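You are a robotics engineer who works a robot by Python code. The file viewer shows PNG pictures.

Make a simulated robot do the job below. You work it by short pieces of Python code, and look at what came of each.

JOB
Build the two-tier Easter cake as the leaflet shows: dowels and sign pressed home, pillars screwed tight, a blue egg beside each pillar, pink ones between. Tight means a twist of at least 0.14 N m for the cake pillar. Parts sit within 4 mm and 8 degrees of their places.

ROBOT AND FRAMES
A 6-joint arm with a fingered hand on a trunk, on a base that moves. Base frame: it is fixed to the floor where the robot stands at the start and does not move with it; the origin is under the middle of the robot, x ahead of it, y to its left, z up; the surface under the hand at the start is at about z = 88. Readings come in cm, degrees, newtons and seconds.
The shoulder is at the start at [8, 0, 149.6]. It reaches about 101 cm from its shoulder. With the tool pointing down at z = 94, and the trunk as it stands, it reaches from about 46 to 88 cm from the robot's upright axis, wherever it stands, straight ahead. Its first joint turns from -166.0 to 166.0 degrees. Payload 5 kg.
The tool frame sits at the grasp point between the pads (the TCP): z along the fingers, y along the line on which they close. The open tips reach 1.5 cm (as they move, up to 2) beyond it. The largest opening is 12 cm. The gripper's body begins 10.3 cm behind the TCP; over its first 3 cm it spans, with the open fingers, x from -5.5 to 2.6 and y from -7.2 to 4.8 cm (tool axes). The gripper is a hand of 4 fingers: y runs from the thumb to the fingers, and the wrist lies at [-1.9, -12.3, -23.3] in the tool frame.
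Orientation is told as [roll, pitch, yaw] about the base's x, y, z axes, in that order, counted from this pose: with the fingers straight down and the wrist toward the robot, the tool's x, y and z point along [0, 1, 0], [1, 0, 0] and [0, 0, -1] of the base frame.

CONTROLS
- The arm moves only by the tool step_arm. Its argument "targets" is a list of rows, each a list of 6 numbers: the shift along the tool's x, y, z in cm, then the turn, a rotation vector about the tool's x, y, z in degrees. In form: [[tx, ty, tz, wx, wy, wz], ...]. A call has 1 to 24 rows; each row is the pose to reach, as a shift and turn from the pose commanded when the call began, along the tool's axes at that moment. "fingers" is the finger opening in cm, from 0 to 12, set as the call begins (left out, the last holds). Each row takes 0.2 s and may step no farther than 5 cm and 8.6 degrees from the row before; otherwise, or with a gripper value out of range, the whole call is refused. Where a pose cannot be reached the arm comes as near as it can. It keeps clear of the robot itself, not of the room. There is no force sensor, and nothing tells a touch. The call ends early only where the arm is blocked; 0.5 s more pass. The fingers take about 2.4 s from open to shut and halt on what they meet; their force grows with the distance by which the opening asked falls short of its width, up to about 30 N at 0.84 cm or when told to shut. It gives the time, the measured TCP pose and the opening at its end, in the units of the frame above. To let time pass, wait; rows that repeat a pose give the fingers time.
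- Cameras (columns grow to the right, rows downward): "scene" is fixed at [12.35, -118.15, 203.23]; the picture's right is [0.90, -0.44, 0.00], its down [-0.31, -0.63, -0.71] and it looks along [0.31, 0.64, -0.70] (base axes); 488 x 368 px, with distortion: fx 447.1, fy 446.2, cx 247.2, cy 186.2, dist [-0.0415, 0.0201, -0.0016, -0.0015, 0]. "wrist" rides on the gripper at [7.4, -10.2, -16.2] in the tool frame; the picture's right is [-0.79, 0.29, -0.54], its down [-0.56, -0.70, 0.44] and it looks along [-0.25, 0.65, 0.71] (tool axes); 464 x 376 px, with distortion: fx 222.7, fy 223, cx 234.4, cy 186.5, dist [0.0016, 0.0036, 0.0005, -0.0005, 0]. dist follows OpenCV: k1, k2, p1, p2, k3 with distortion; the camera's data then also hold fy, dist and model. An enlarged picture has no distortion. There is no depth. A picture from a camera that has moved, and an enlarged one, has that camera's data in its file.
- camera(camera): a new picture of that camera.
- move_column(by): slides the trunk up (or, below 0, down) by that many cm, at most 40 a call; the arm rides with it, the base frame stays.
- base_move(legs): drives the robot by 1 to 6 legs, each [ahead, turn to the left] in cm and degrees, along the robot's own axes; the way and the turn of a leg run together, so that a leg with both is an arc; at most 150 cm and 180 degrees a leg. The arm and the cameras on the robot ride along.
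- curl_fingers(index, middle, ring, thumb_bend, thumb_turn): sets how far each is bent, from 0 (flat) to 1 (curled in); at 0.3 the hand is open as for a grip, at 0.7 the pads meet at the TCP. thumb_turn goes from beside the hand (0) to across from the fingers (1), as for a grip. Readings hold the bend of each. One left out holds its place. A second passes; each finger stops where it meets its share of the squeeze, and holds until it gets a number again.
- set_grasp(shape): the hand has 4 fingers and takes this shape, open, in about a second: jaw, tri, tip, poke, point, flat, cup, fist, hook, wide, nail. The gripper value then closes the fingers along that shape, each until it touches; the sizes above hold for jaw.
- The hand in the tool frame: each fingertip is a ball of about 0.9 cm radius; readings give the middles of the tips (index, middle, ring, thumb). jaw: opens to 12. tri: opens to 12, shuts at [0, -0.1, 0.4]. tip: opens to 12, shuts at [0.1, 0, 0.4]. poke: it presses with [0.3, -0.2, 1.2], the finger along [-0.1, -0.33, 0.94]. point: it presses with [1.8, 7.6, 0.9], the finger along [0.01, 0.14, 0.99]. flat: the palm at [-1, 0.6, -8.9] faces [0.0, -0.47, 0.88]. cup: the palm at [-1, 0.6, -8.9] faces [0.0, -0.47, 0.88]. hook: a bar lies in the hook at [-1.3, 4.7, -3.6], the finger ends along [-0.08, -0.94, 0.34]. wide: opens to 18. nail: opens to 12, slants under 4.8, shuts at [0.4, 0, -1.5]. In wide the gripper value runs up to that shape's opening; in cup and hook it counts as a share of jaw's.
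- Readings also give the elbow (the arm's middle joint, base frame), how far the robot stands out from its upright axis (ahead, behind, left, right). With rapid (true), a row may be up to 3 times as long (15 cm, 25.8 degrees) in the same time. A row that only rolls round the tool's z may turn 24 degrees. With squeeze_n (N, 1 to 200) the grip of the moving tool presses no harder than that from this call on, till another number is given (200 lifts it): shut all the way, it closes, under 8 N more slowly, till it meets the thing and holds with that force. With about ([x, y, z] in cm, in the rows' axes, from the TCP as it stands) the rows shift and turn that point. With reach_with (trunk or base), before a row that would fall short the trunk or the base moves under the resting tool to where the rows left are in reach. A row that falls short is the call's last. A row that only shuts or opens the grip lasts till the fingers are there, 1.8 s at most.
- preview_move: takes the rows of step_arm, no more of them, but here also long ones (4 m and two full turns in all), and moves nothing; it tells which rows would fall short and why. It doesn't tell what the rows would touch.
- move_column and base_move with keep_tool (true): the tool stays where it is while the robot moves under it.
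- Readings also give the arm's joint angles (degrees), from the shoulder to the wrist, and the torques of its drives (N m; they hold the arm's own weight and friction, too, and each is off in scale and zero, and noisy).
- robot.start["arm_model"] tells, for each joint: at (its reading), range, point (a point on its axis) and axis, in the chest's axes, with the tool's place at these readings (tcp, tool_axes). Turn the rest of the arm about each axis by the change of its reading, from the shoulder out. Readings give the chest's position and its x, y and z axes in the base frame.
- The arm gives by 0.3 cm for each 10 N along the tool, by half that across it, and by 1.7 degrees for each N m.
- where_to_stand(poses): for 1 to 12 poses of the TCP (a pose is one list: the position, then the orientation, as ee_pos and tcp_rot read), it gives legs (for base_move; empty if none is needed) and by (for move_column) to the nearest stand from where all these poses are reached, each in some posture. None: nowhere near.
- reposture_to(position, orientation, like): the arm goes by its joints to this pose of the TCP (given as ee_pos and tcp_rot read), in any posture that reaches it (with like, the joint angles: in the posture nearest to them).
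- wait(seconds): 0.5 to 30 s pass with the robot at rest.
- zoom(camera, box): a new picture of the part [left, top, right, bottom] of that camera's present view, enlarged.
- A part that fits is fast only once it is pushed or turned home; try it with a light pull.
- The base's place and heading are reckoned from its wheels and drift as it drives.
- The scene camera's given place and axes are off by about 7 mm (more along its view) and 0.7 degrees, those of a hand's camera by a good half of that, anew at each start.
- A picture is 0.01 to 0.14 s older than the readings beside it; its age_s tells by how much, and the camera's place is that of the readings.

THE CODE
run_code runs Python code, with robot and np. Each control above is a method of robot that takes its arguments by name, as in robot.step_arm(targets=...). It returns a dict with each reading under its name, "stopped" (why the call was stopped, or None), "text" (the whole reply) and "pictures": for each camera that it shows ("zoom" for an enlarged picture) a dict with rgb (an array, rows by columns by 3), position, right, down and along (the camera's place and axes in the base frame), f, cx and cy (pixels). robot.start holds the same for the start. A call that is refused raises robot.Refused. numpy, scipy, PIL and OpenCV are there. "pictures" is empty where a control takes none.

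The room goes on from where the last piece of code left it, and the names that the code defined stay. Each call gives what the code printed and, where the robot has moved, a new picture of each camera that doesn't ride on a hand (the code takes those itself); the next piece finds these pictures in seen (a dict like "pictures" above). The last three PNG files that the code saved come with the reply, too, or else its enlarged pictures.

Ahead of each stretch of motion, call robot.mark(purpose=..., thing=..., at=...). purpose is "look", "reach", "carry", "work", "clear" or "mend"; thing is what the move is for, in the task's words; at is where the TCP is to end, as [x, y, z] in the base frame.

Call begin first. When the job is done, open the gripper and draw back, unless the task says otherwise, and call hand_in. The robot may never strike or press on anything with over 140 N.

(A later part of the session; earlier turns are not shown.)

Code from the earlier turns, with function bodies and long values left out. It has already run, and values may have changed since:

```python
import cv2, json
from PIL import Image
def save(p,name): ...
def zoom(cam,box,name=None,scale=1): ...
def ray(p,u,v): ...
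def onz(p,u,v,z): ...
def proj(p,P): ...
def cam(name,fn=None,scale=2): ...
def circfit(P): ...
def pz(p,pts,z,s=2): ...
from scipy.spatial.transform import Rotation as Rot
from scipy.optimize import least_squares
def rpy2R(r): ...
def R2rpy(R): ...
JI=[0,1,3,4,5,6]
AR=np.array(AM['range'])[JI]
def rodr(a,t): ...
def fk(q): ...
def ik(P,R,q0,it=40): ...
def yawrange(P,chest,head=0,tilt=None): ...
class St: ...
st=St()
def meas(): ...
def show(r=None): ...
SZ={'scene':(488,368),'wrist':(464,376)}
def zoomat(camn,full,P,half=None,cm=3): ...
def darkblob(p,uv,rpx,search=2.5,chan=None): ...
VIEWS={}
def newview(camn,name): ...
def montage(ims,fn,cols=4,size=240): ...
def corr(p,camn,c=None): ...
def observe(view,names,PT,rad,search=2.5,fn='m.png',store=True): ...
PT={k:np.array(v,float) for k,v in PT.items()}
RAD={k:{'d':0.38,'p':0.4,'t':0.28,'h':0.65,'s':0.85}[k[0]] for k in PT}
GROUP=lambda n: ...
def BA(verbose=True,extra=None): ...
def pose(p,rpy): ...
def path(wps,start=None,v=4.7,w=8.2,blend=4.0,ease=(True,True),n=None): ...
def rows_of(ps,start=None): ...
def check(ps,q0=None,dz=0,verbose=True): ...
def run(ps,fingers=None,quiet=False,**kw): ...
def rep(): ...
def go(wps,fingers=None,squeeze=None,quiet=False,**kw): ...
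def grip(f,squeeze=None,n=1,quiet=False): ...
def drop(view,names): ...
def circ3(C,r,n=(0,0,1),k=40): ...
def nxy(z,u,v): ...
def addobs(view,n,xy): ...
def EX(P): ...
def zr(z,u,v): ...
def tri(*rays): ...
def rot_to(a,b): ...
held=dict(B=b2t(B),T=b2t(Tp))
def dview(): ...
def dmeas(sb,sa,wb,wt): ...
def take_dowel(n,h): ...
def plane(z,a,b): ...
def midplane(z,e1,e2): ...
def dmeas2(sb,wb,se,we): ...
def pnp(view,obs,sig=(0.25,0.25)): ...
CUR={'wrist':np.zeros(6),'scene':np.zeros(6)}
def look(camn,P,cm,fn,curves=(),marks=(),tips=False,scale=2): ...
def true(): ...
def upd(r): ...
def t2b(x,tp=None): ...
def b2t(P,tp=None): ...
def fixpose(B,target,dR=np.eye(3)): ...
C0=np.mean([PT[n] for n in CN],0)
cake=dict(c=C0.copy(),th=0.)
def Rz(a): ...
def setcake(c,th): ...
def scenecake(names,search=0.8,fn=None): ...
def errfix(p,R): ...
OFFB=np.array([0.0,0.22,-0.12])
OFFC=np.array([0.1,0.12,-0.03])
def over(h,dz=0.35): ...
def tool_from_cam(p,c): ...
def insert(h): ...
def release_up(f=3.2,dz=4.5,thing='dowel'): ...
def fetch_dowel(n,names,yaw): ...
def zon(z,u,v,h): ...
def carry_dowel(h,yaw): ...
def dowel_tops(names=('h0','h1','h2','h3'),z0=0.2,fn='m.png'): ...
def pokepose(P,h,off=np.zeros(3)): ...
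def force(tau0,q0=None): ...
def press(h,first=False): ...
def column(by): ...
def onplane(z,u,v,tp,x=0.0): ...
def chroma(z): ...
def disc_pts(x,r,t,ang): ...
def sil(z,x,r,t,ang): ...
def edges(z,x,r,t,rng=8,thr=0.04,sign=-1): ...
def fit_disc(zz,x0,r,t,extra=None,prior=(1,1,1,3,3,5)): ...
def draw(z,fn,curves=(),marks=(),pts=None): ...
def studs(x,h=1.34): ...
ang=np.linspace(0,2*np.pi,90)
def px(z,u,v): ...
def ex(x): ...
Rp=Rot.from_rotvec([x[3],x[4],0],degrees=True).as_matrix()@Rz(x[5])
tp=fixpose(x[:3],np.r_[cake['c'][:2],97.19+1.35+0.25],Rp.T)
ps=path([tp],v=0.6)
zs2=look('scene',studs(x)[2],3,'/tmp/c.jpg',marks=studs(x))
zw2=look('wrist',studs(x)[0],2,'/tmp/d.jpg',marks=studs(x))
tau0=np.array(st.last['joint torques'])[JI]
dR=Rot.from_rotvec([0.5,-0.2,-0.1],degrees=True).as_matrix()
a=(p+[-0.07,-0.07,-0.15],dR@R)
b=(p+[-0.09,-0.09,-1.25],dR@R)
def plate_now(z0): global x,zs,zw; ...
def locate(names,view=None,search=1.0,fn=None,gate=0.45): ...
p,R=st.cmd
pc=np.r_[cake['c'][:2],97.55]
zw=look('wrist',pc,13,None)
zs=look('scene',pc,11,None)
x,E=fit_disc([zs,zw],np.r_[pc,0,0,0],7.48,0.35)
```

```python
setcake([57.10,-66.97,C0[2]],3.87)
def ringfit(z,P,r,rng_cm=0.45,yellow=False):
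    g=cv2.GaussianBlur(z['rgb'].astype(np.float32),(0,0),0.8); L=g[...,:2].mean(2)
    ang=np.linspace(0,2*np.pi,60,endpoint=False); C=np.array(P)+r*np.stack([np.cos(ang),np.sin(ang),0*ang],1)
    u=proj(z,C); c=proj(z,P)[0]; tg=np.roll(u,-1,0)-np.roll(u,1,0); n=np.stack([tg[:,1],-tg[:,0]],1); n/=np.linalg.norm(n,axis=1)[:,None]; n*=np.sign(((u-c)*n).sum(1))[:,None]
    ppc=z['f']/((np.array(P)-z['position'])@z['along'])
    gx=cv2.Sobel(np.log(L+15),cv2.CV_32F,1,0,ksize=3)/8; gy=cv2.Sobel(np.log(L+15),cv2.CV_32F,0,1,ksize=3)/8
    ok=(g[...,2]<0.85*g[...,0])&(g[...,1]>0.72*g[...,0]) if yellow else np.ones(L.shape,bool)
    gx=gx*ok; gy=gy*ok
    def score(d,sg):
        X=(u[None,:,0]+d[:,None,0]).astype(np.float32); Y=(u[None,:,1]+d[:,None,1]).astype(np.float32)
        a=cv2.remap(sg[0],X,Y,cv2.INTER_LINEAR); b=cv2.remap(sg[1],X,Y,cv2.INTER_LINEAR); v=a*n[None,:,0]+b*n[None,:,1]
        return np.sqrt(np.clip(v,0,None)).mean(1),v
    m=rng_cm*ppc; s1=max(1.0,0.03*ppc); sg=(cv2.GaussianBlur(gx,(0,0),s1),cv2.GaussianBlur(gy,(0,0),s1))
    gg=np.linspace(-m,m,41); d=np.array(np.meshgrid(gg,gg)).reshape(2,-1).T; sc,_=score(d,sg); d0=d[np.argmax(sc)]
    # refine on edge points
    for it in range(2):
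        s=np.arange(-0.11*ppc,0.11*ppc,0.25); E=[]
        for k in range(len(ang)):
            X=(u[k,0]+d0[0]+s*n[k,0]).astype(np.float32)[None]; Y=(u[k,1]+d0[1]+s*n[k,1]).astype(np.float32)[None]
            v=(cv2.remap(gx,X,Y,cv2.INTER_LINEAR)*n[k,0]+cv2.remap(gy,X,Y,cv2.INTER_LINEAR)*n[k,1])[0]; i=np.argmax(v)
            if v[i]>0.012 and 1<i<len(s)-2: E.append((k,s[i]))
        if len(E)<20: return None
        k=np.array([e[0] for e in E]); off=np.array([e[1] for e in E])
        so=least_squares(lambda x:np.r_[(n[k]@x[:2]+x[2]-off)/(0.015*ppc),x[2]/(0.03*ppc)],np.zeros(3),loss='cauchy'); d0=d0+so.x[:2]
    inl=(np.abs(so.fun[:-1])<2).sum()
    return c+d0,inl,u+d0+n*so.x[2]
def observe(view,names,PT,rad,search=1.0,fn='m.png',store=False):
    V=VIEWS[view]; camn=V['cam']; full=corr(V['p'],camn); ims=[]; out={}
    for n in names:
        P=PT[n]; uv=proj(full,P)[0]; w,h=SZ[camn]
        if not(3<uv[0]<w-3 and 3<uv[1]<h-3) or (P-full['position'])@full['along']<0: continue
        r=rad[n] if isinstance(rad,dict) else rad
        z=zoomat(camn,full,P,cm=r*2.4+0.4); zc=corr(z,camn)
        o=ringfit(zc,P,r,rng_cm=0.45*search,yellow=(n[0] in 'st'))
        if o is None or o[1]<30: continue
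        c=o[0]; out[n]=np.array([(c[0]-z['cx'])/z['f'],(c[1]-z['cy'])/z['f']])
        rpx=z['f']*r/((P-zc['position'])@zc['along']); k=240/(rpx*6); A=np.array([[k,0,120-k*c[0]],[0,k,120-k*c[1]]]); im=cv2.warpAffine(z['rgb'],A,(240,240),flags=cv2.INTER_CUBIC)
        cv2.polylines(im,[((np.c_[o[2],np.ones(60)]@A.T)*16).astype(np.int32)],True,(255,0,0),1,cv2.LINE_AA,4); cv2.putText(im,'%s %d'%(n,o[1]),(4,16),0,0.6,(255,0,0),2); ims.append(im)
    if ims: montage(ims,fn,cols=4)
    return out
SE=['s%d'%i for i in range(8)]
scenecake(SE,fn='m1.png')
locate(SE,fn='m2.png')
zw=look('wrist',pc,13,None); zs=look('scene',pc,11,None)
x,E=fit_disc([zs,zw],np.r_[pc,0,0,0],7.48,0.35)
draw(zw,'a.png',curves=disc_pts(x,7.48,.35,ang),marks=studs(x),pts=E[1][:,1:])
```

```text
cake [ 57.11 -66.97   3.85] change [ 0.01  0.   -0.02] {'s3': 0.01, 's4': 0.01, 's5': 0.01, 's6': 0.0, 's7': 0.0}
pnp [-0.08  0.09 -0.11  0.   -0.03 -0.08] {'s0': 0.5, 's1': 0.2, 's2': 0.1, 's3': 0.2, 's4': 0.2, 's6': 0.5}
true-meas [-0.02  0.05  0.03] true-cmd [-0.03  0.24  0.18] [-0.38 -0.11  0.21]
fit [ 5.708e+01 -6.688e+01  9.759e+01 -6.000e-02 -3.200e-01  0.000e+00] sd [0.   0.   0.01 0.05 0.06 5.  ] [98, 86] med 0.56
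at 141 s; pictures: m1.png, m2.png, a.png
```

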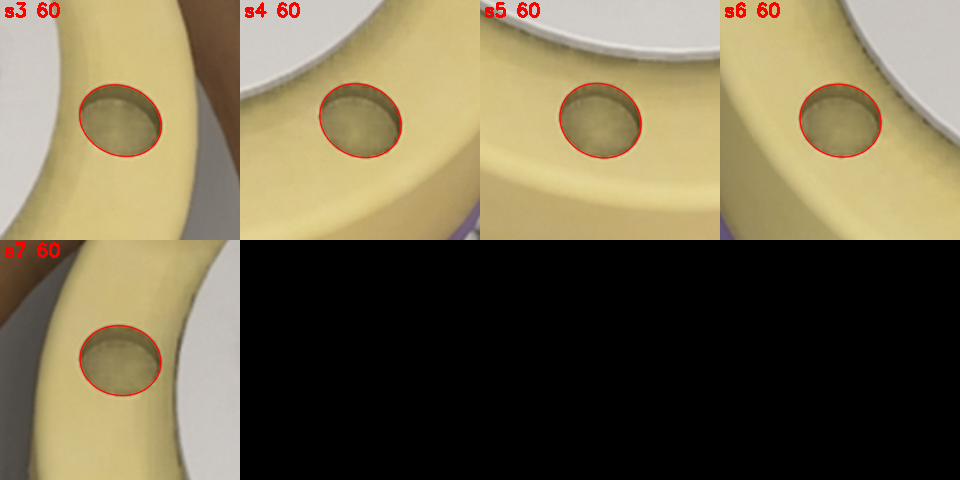

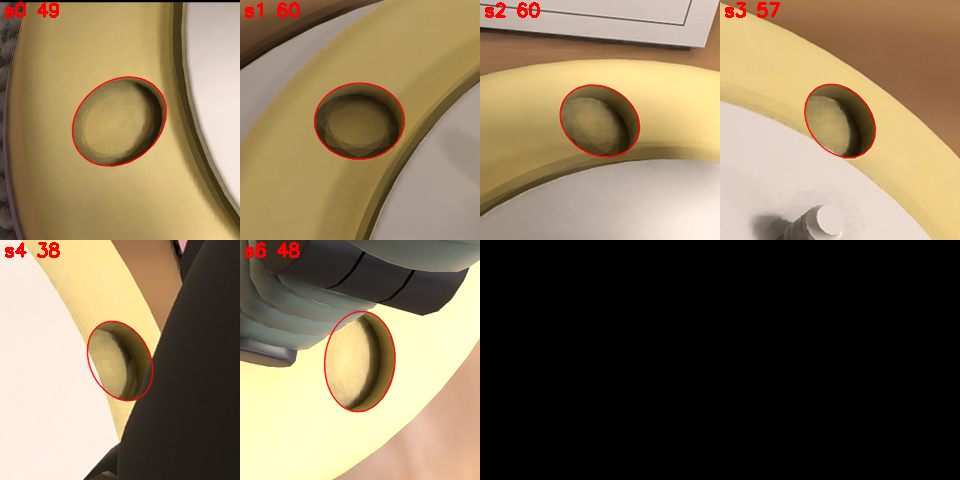

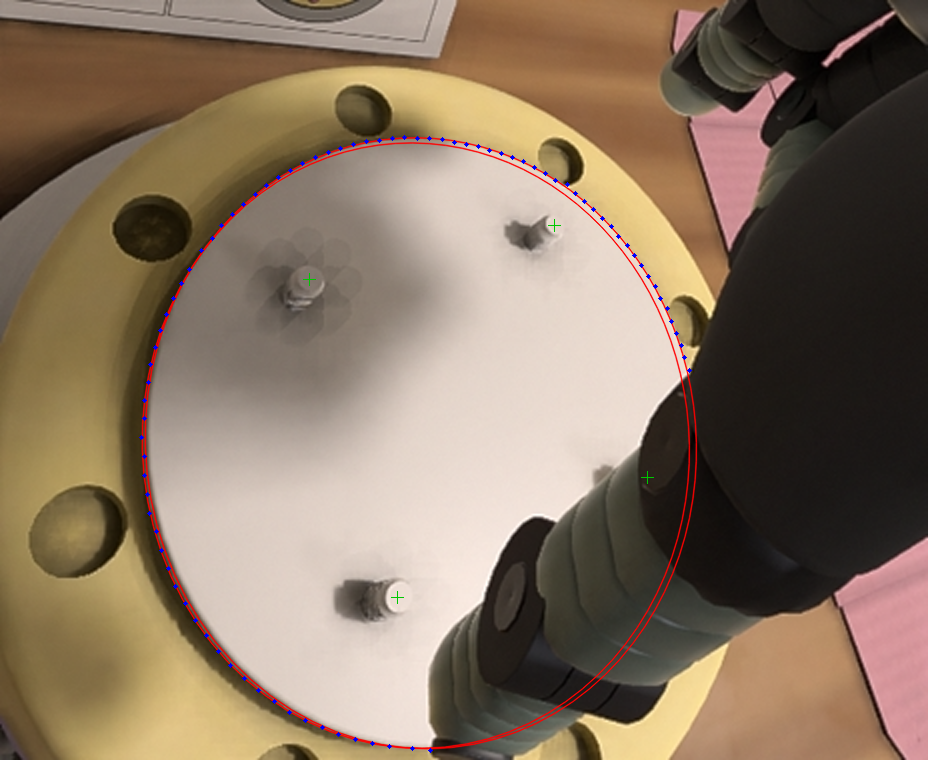

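```python
plate=dict(x=np.r_[x[:3],0,0,0]); STUD=studs(plate['x'],1.36); print(STUD.round(2))
ch=np.array(st.last['chest position'])
def sweep(P,cz,y0=-40):
    c=np.r_[ch[:2],cz]; q0,e,_=ik(P-c,rpy2R([0,0,y0]),[45,30,90,5,-85,-10],100); out={y0:(q0,0)}
    for s in (-1,1):
        q=q0.copy(); y=y0
        while abs(y-y0)<150:
            q2,e,pts=ik(P-c,rpy2R([0,0,y+5*s]),q)
            if e>0.1: break
            y+=5*s; out[y]=(q2,pts[2]+c); q=q2
    return out
for cz in (142.6,149.6,154):
    for i,S in enumerate(STUD):
        o=sweep(np.r_[S[:2],104.6],cz); ok=[y for y in o if np.min(np.minimum(o[y][0]-AR[:,0],AR[:,1]-o[y][0]))>5 and o[y][0][2]>22]
        print(cz,i,min(ok),max(ok),o[min(ok)][0].round(0),o[max(ok)][0].round(0))
def pillar_curves(T,B):
    ax=(B-T)/np.linalg.norm(B-T)
    return [circ3(T,1.35,ax),circ3(T+0.6*ax,1.35,ax),circ3(B,1.5,ax),circ3(B-0.6*ax,1.5,ax)]
zs=look('scene',PT['p4']+[-1,1,-3],7,'b.png',curves=sum([pillar_curves(PT[n],np.r_[PT[n][:2],89.85]) for n in ('p2','p4')],[]))
```

```text
[[ 60.14 -62.82  98.95]
 [ 53.01 -63.82  98.95]
 [ 54.01 -70.95  98.95]
 [ 61.14 -69.95  98.95]]
142.6 0 -115 65 [  29.   44.   74.  -40. -109.   70.] [  48.   64.   32.   36. -109. -105.]
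142.6 1 -105 25 [  34.   33.   93.  -37. -109.   53.] [  56.   40.   80.   39. -108.  -64.]
142.6 2 -125 50 [  37.   46.   69.  -39. -108.   73.] [  57.   64.   33.   37. -105. -100.]
142.6 3 -140 35 [  33.   65.   29.  -36. -104.  101.] [ 53.  64.  31.  37. -93. -85.]
149.6 0 -155 60 [  29.   61.   26.  -31. -108.  121.] [  49.   63.   23.   35.  -97. -108.]
149.6 1 -125 50 [  32.   35.   78.  -40. -109.   78.] [  55.   46.   57.   38. -109.  -94.]
149.6 2 -155 45 [  38.   58.   32.  -34. -106.  112.] [  58.   62.   25.   36.  -95. -102.]
149.6 3 -130 30 [ 33.  58.  33. -37. -95.  95.] [ 53.  62.  24.  37. -83. -87.]
154 0 -145 50 [  29.   55.   31.  -34. -102.  114.] [  49.   56.   29.   36.  -92. -100.]
154 1 -140 70 [  33.   39.   63.  -38. -110.   97.] [  53.   56.   28.   32. -105. -120.]
154 2 -150 35 [ 37.  57.  28. -34. -99. 112.] [ 58.  55.  31.  37. -89. -95.]
154 3 -125 20 [ 33.  56.  29. -37. -87.  94.] [ 53.  55.  31.  36. -77. -78.]
at 141 s; pictures: b.png
```

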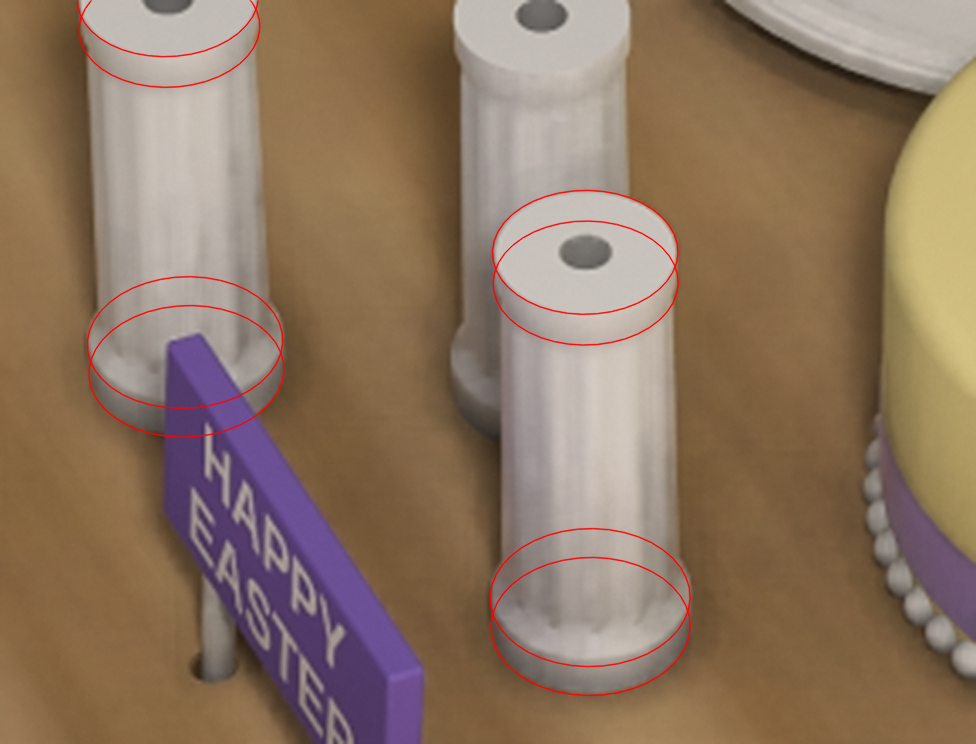

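```python
L2=zon(zs,213,665,89.85); print('leg',L2.round(2))
for uv in [(185,341),(405,668)]:
    o,d=zr(zs,*uv); print('sign top',(o+d*(L2[0]-o[0])/d[0]).round(2))
def fetch_pillar(n,yaw,names,via):
    R=rpy2R([0,0,yaw]); g=PT[n]+[0,0,-0.65]-R@[0,0.12,0]
    robot.mark(purpose='reach',thing='cake pillar',at=g.round(1).tolist())
    go(via+[pose(g+[0,-5,9],[0,0,yaw-4]),(g+[0,0,3.2]-OFFB,R)],fingers=4.2,blend=6)
    locate(names,fn='m.png')
    go([errfix(g+[-0.05,0,0.1],R)],v=1.8); locate(names); print('pillar in tool',b2t(PT[n]).round(2))
    return look('wrist',t2b([0,0,2]),7,'a.png',tips=True,curves=pillar_curves(PT[n],np.r_[PT[n][:2],89.85]))
robot.mark(purpose='reach',thing='cake pillar',at=(PT['p2']+[0,0,-0.65]).round(1).tolist())
column(7)
upd(robot.set_grasp(shape='tri'))
zw=fetch_pillar('p2',35,['p1','p2','p3','p4'],[])
```

```text
leg [55.83 -8.54 89.85]
sign top [55.83 -8.05 96.  ]
sign top [ 55.83 -15.98  96.29]
t 142.6 pos [57.26, -67.11, 112.01] rot [0.6, -1.7, -36.6] w 11.77 | err [0.09 0.24 0.06] [-0.16 -0.08  0.32]
   tips [[0.03, 6.64, 0.39], [-1.08, -0.52, -5.56], [-3.28, -0.76, -6.52], [-0.03, -7.0, 0.18]] q [46.6, 32.9, 0.0, 94.1, 7.0, -88.8, -8.2] tau [-0.42, 24.96, 2.1, 9.17, 0.53, 1.08, 0.32]
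chest [0.41, -20.72, 149.69]
check rows 16 err 0.00 margin 17 elbow z 110 maxdq 5 q [-14.   9. 110.  13. -84. -19.]
t 147.4 pos [57.93, -2.6, 100.01] rot [-0.1, 0.0, 34.9] w 4.17 | err [-0.    0.05 -0.05] [-0.08 -0.06 -0.1 ]
   tips [[1.08, 2.96, 0.57], [-1.1, 3.01, 0.51], [-3.28, -0.76, -6.52], [-0.03, -3.12, 0.43]] q [-14.0, 9.0, 0.0, 110.5, 12.7, -84.6, -18.9] tau [-0.48, 14.92, 1.83, 7.52, 0.75, 1.02, 0.26]
pnp [ 0.05 -0.01  0.04 -0.01  0.05  0.07] {'p1': 0.2, 'p2': 0.1}
true-meas [0.01 0.1  0.1 ] true-cmd [0.01 0.15 0.05] [-0.18 -0.16 -0.05]
check rows 2 err 0.00 margin 33 elbow z 110 maxdq 3 q [-14.   7. 107.  13. -79. -20.]
t 148.3 pos [57.97, -2.55, 96.72] rot [-0.1, 0.1, 34.9] w 4.17 | err [ 0.1   0.04 -0.07] [-0.32 -0.14 -0.15]
   tips [[1.08, 2.96, 0.57], [-1.1, 3.01, 0.51], [-3.28, -0.76, -6.52], [-0.03, -3.12, 0.43]] q [-14.2, 7.4, 0.0, 106.7, 12.8, -79.4, -20.0] tau [-0.69, 13.96, 2.38, 8.89, 0.58, 1.13, 0.27]
pnp [ 0.01 -0.05  0.03  0.02  0.03  0.07] {'p1': 0.2, 'p2': 0.2, 'p4': 0.1}
true-meas [-0.06  0.14  0.04] true-cmd [ 0.04  0.17 -0.03] [-0.32 -0.14 -0.09]
pillar in tool [-0.03  0.12 -0.63]
at 148 s; pictures: scene, m.png, a.png
```

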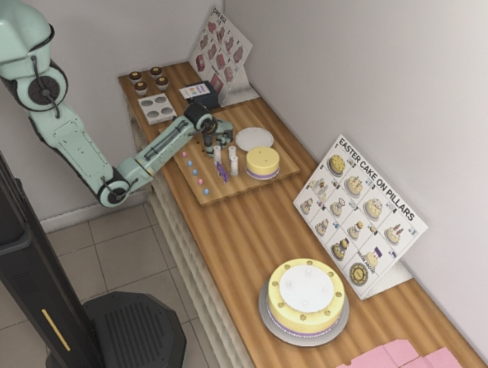

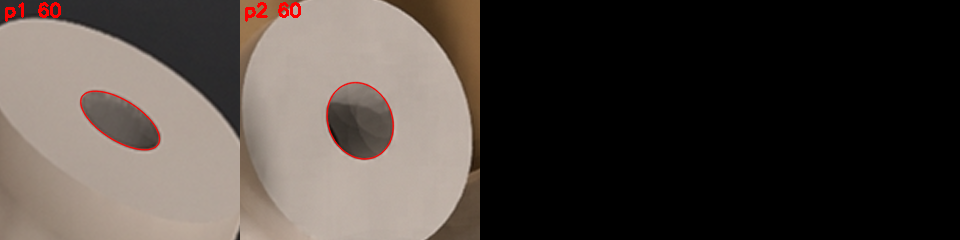

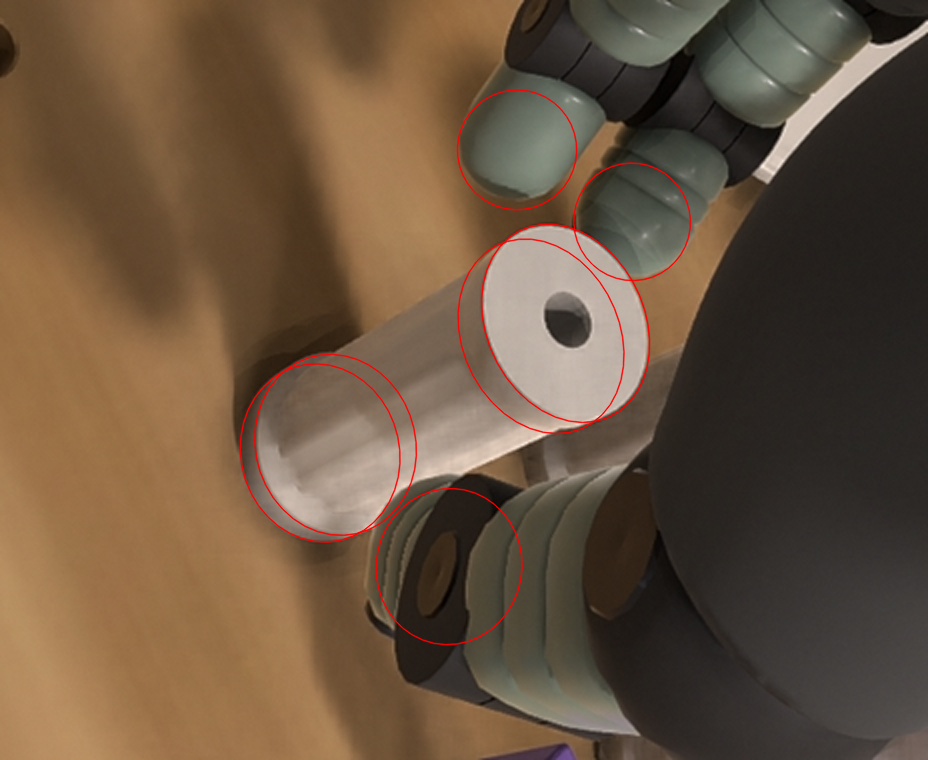

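```python
def pview(fa='a.png',fb='b.png'):
    cs=pillar_curves(t2b(held['T']),t2b(held['B']))
    return look('scene',t2b([0,0,5]),6,fb,curves=cs),look('wrist',t2b([0,0,3]),5.5,fa,curves=cs)
def carry_pillar(i,yaw,zc=109,appr=(0,7,0)):
    p0,R_=st.cmd; R=rpy2R([0,0,yaw]); hov=STUD[i]+[0,0,7.9]-OFFC-R@[0,0.12,0]
    robot.mark(purpose='carry',thing='cake pillar',at=hov.round(1).tolist())
    ps=path([(p0+[0,0,2.5],R_)],v=1.8,ease=(True,False))
    ps+=path([(np.r_[p0[:2],108.5],R_),(np.r_[hov[:2],zc]+appr,R),(hov,R)],start=ps[-1],ease=(False,True),blend=4)
    e,m,q=check(ps); assert e<0.2
    run(ps+ps[-1:])
    held['B']=np.array([0,0.12,6.92]); held['T']=np.array([0,0.12,-0.63])
    locate(SE)
    return pview()
grip(1.2,squeeze=10)
zs,zw=carry_pillar(3,20)
```

```text
t 149.6 pos [57.94, -2.55, 96.74] rot [0.4, 0.3, 35.0] w 1.97 | err [ 0.07  0.04 -0.05] [-0.03  0.31 -0.05]
   tips [[1.16, 1.82, 0.49], [-1.08, 2.0, 0.42], [-3.25, -0.87, -7.25], [0.02, -1.86, 0.3]] q [-14.0, 7.6, 0.0, 106.5, 13.2, -79.8, -19.9] tau [-0.89, 15.47, 2.6, 9.31, 0.69, 0.88, 0.24]
check rows 19 err 0.02 margin 10 elbow z 110 maxdq 12 q [ 52.  54.  45.  35. -87. -71.]
t 154.1 pos [60.97, -69.77, 106.87] rot [-0.2, 0.0, 20.3] w 1.64 | err [ 0.04  0.34 -0.01] [-0.19 -0.07  0.3 ]
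   tips [[1.06, 1.6, 0.39], [-1.13, 1.9, 0.52], [-3.34, -0.45, -7.75], [0.01, -1.86, 0.44]] q [52.2, 53.6, 0.0, 45.7, 35.2, -87.4, -71.1] tau [-0.86, 29.54, 1.78, 8.72, 1.36, 0.25, 0.38]
pnp [ 0.07 -0.05 -0.    0.08  0.02 -0.02] {'s0': 0.4, 's1': 0.2, 's2': 0.3, 's4': 0.2, 's7': 0.4}
true-meas [ 0.06 -0.09  0.11] true-cmd [0.1  0.25 0.1 ] [-0.04 -0.13  0.33]
at 154 s; pictures: scene, b.png, a.png
```

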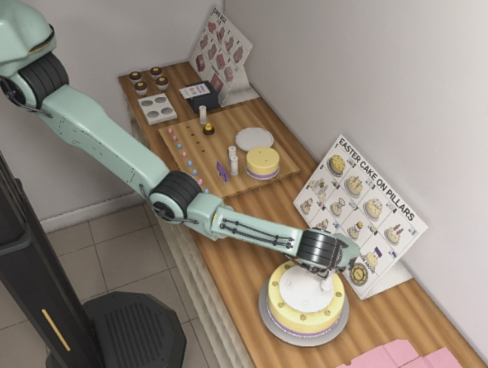

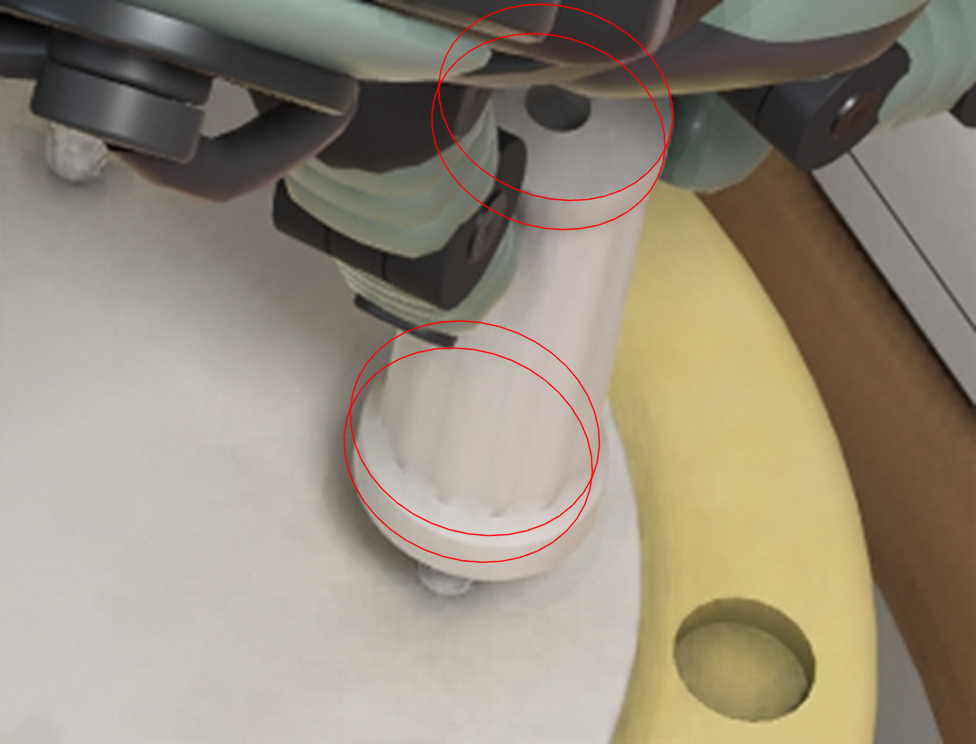

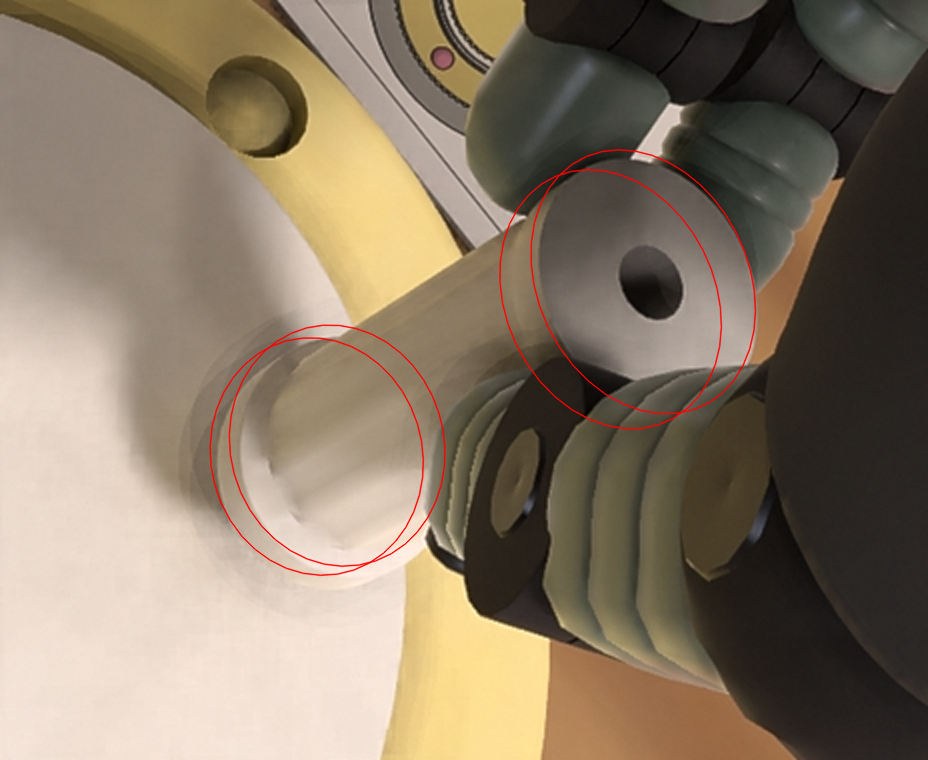

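```python
def spx(z,P): return (proj(z,P)[0]+.5)*z['scale']-.5
def pmeas(bs,bw,ts=None,tw=None):
    B0,T0=t2b(held['B']),t2b(held['T'])
    B,e1=tri(zr(zs,*(spx(zs,B0)+bs)),zr(zw,*(spx(zw,B0)+bw)))
    if ts is not None: T,e2=tri(zr(zs,*ts),zr(zw,*tw))
    else:
        o,d=zr(zw,*tw); ss=np.linspace(10,30,2001); Pp=o+ss[:,None]*d; k=np.argmin(np.abs(np.linalg.norm(Pp-B,axis=1)-7.55)+10*(Pp[:,2]<B[2])); T=Pp[k]; e2=None
    held['B'],held['T']=b2t(B),b2t(T); ax=(B-T)/np.linalg.norm(B-T)
    print('B',B.round(2),e1,held['B'].round(2),'T',held['T'].round(2),e2,'len %.2f'%np.linalg.norm(B-T),'axis',ax.round(3)); return B,T,ax
B,T,ax=pmeas((9,17),(7,12),(557,107),(651,283)); print(B-STUD[3])
def pover(i,dz=0.15):
    tp=fixpose(B,STUD[i]+[0,0,dz],rot_to(ax,[0,0,-1]))
    ps=path([tp],v=0.8,w=3); run(ps+ps[-1:]); locate(SE); print(t2b(held['B'])-STUD[i])
    return pview()
zs,zw=pover(3)
```

```text
B [ 61.18 -70.01  99.94] [0.002, 0.002] [-0.19  0.08  7.04] T [-0.06  0.08 -0.63] [0.01, 0.01] len 7.67 axis [ 0.008 -0.016 -1.   ]
[ 0.04105204 -0.06546659  0.99192239]
t 155.2 pos [61.17, -69.98, 106.01] rot [1.1, 0.4, 20.3] w 1.65 | err [ 0.23  0.18 -0.03] [-0.02  0.31  0.3 ]
   tips [[1.06, 1.6, 0.39], [-1.08, 1.8, 0.47], [-3.34, -0.45, -7.75], [0.15, -1.88, 0.36]] q [52.1, 54.9, 0.0, 41.5, 35.2, -86.1, -72.0] tau [0.22, 29.73, 1.51, 8.88, 1.4, 0.21, 0.18]
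pnp [-0.01 -0.05 -0.02  0.11 -0.02 -0.01] {'s0': 0.6, 's1': 0.4, 's2': 0.2, 's4': 0.3, 's7': 0.5}
true-meas [-0.05  0.17  0.06] true-cmd [0.18 0.35 0.03] [-0.06  0.17  0.34]
[0.04174622 0.09481329 0.08093175]
at 155 s; pictures: scene, b.png, a.png
```

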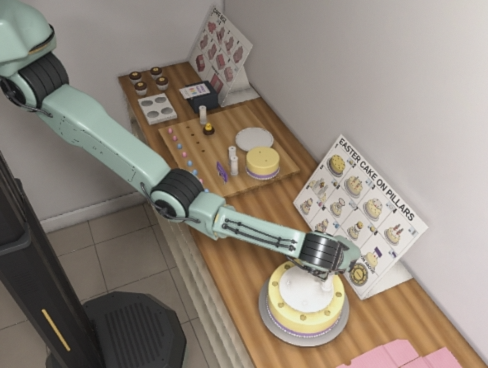

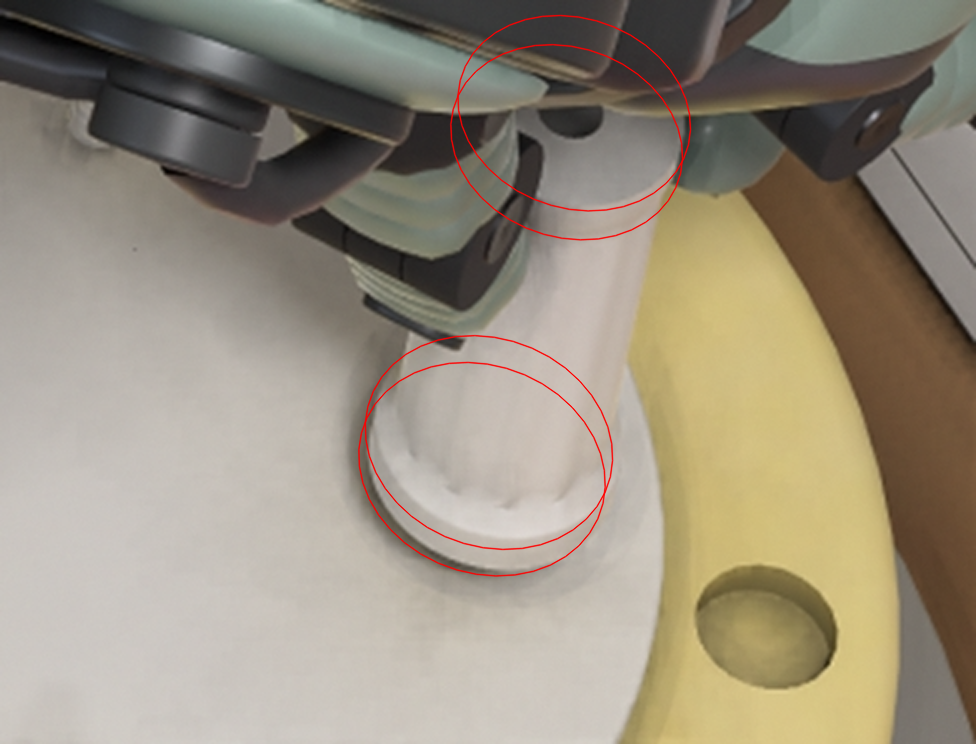

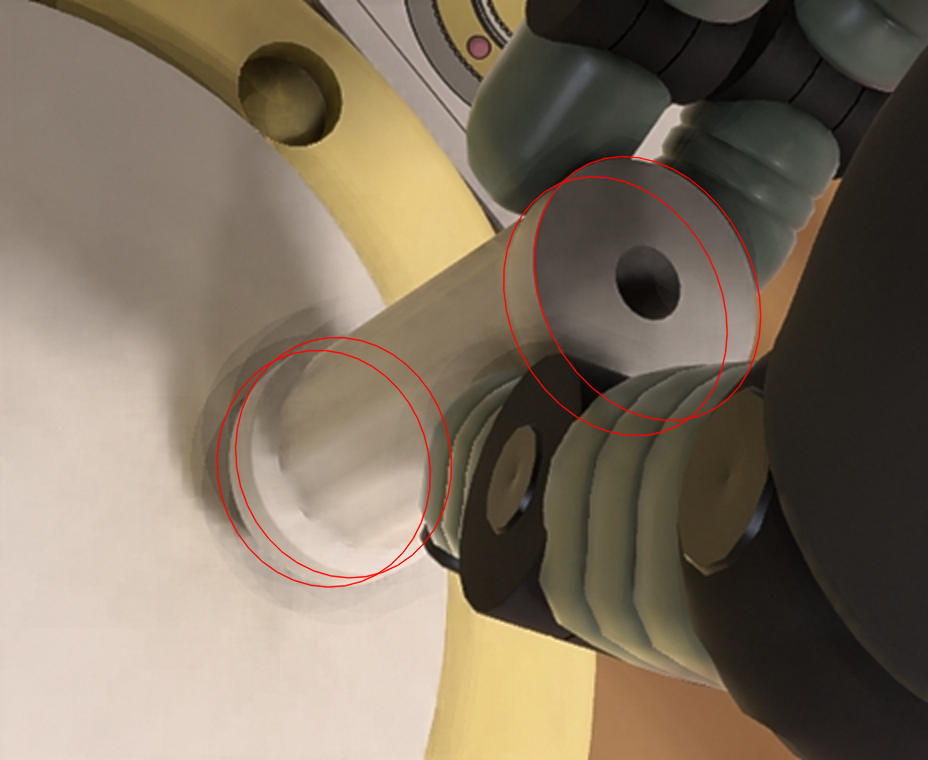

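```python
B,T,ax=pmeas((10,-4),(12,-4),(571,113),(648,283)); print(B-STUD[3])
tau0=np.array(st.last['joint torques'])[JI]
dR=rot_to(ax,[0,0,-1]); a=fixpose(B,STUD[3]+[0,0,0.05],dR); b=fixpose(B,STUD[3]+[0,0,-0.8],dR)
robot.mark(purpose='work',thing='cake pillar',at=b[0].round(1).tolist())
run([a]+path([b],start=a,v=0.3)); print(force(tau0)); locate(SE); print(t2b(held['B'])-STUD[3])
zs,zw=pview()
```

```text
B [ 61.28 -69.91  99.15] [0.007, 0.007] [-0.28  0.14  6.92] T [-0.04  0.07 -0.61] [0.011, 0.011] len 7.53 axis [ 0.009 -0.011 -1.   ]
[0.13522174 0.03554296 0.20153238]
t 156.6 pos [60.88, -70.11, 104.99] rot [1.7, 0.3, 20.3] w 1.63 | err [ 0.01  0.16 -0.05] [-0.04 -0.08  0.3 ]
   tips [[1.06, 1.6, 0.39], [-1.2, 1.84, 0.5], [-3.34, -0.45, -7.75], [0.15, -1.88, 0.36]] q [52.4, 56.0, 0.0, 37.5, 35.6, -84.4, -73.5] tau [-0.62, 30.95, 0.81, 8.79, 1.34, 0.16, 0.3]
[ 0.  -0.5 -0.8]
pnp [ 0.01 -0.09  0.04  0.08  0.01  0.01] {'s0': 0.4, 's1': 0.3, 's2': 0.3, 's4': 0.2, 's7': 0.3}
true-meas [0.09 0.07 0.04] true-cmd [ 0.1   0.23 -0.01] [ 0.14 -0.1   0.34]
[-0.04448355 -0.09868991 -0.83703472]
at 157 s; pictures: scene, b.png, a.png
```

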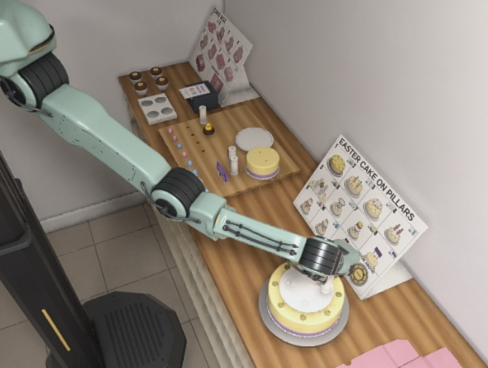

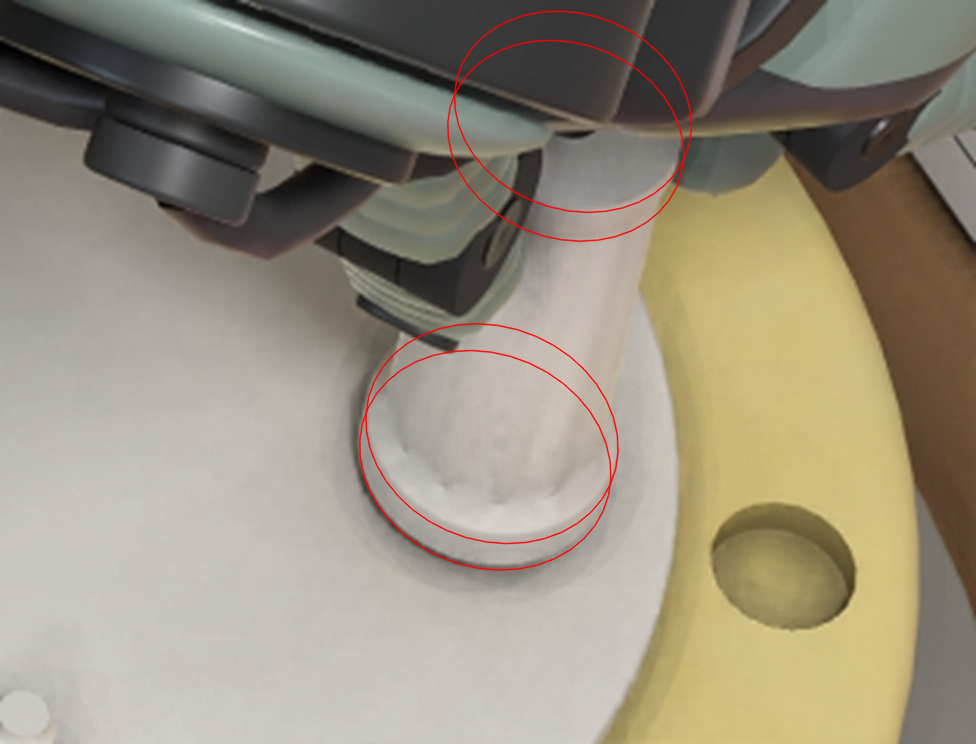

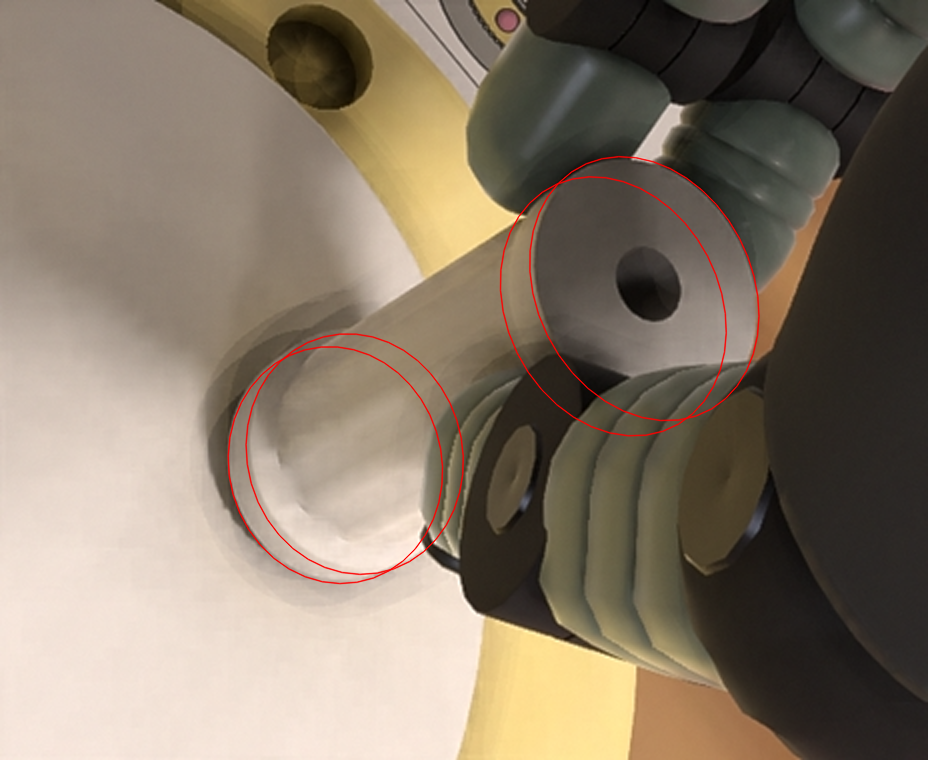

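```python
p,R=st.cmd
run(path([(p+[0.03,0.07,-0.7],R)],v=0.3)); print(force(tau0)); locate(SE); print(t2b(held['B'])-STUD[3])
zs,zw=pview()
RAD['pt']=0.375
def ptop(guess,fn='m.png'):
    # pillar top hole seen by both cameras
    out=[];ims=[]
    for camn in ('scene','wrist'):
        z=look(camn,guess,1.6,None); o=ringfit(z,guess,0.38,rng_cm=0.5)
        if o is not None and o[1]>=30: out.append(ray(z,*o[0]))
    return out
print(len(ptop(t2b(held['T']))))
```

```text
t 157.8 pos [61.0, -70.03, 104.89] rot [1.6, 0.2, 20.4] w 1.68 | err [0.1  0.17 0.55] [-0.1  -0.21  0.4 ]
   tips [[1.06, 1.6, 0.39], [-1.18, 1.88, 0.43], [-3.34, -0.45, -7.75], [0.01, -1.79, 0.25]] q [52.3, 56.1, 0.0, 36.8, 35.7, -83.7, -73.9] tau [-0.37, 26.56, 1.6, 7.03, 0.53, 0.17, 0.21]
[ 0.1 -0.1  5.2]
pnp [-0.1  -0.08 -0.11  0.07 -0.04  0.06] {'s0': 0.6, 's1': 0.4, 's2': 0.3, 's4': 0.4, 's7': 0.4}
true-meas [ 0.03  0.06 -0.07] true-cmd [0.13 0.22 0.48] [-0.02 -0.23  0.39]
[ 0.0311535  -0.04998281 -1.05361761]
1
at 158 s; pictures: scene, b.png, a.png
```

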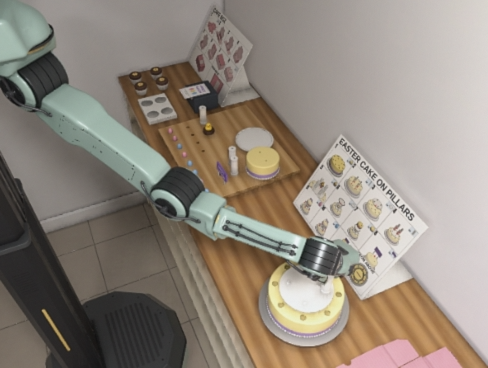

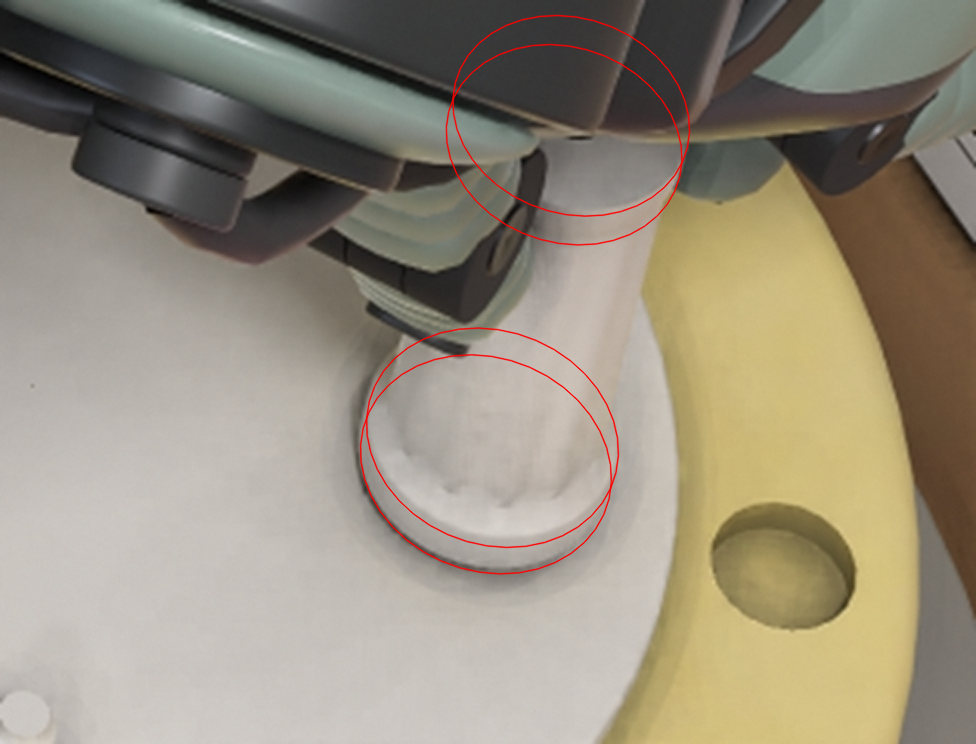

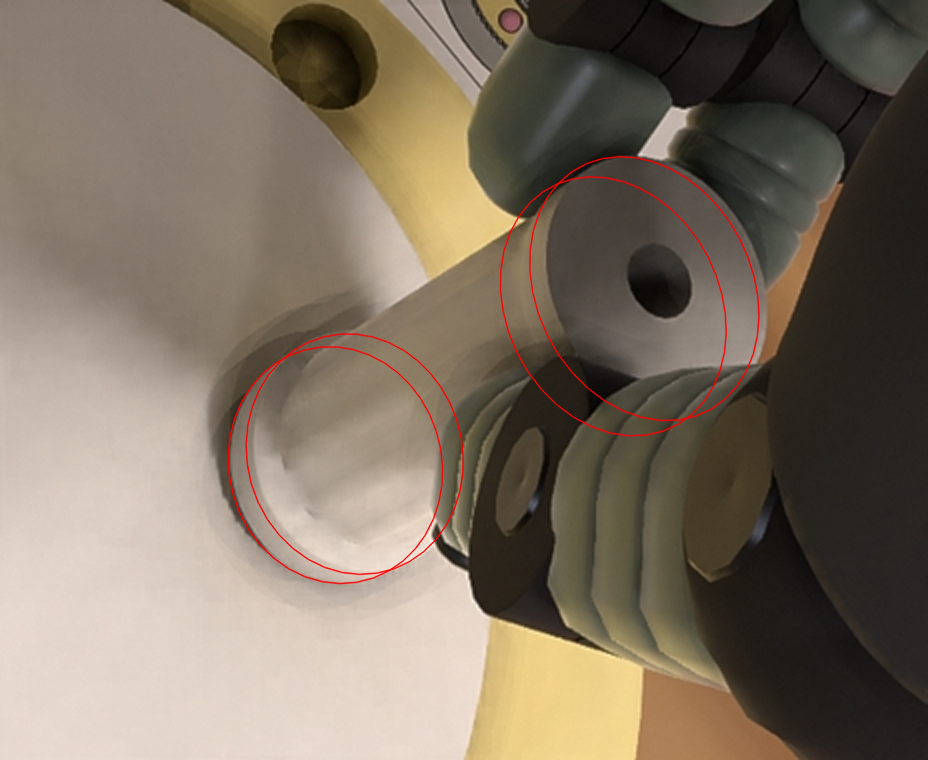

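```python
OFFS=np.array([0.1,0.2,0])
def twist(i,deg,dz=0.0,step=11,start=None):
    p,R=start or st.cmd; c=np.r_[STUD[i][:2],0]-OFFS
    N=int(np.ceil(abs(deg)/step))+1; w=np.ones(N); w[0]=0.5; w[-1]=0.5; s=np.cumsum(w)/w.sum()
    return [(c+Rz(deg*t)@(p-c)+[0,0,dz*t],Rz(deg*t)@R) for t in s]
def rows_of(ps,start=None):
    p0,R=start or st.cmd
    return [np.r_[R.T@(p-p0),Rot.from_matrix(R.T@Rr).as_rotvec(degrees=True)].round(4).tolist() for p,Rr in ps]
ps=twist(3,-145,dz=0.1,step=8.4); check(ps); print(len(ps))
pv=robot.preview_move(targets=rows_of(ps)); print(pv['text'])
run(ps); print(force(tau0))
locate(SE); zs,zw=pview()
```

```text
check rows 19 err 0.01 margin 21 elbow z 119 maxdq 9 q [ 33.  53.  43. -37. -94.  89.]
19
every row is in reach
fingertips at the last pose, as now bent (base frame): [[61.2, -71.8, 104.2], [59.2, -70.7, 104.0], [58.6, -67.4, 112.2], [62.3, -68.3, 104.3]]
t 162.0 pos [61.34, -69.99, 104.71] rot [2.0, 0.0, -124.6] w 1.79 | err [0.21 0.03 0.27] [-0.43  0.01  0.4 ]
   tips [[1.1, 1.59, 0.48], [-1.15, 1.91, 0.35], [-3.34, -0.45, -7.75], [0.1, -1.83, 0.29]] q [32.4, 52.5, 0.0, 44.1, -37.2, -94.7, 88.4] tau [-1.15, 25.63, 1.9, 5.54, -0.43, -1.25, -0.06]
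[ 6.9 -1.7 -1.1]
pnp [ 0.13  0.09  0.03 -0.    0.06  0.01] {'s2': 0.4, 's3': 0.2, 's4': 0.6, 's7': 0.3}
true-meas [-0.18  0.09  0.06] true-cmd [0.03 0.12 0.33] [-0.25  0.07  0.4 ]
at 162 s; pictures: scene, b.png, a.png
```

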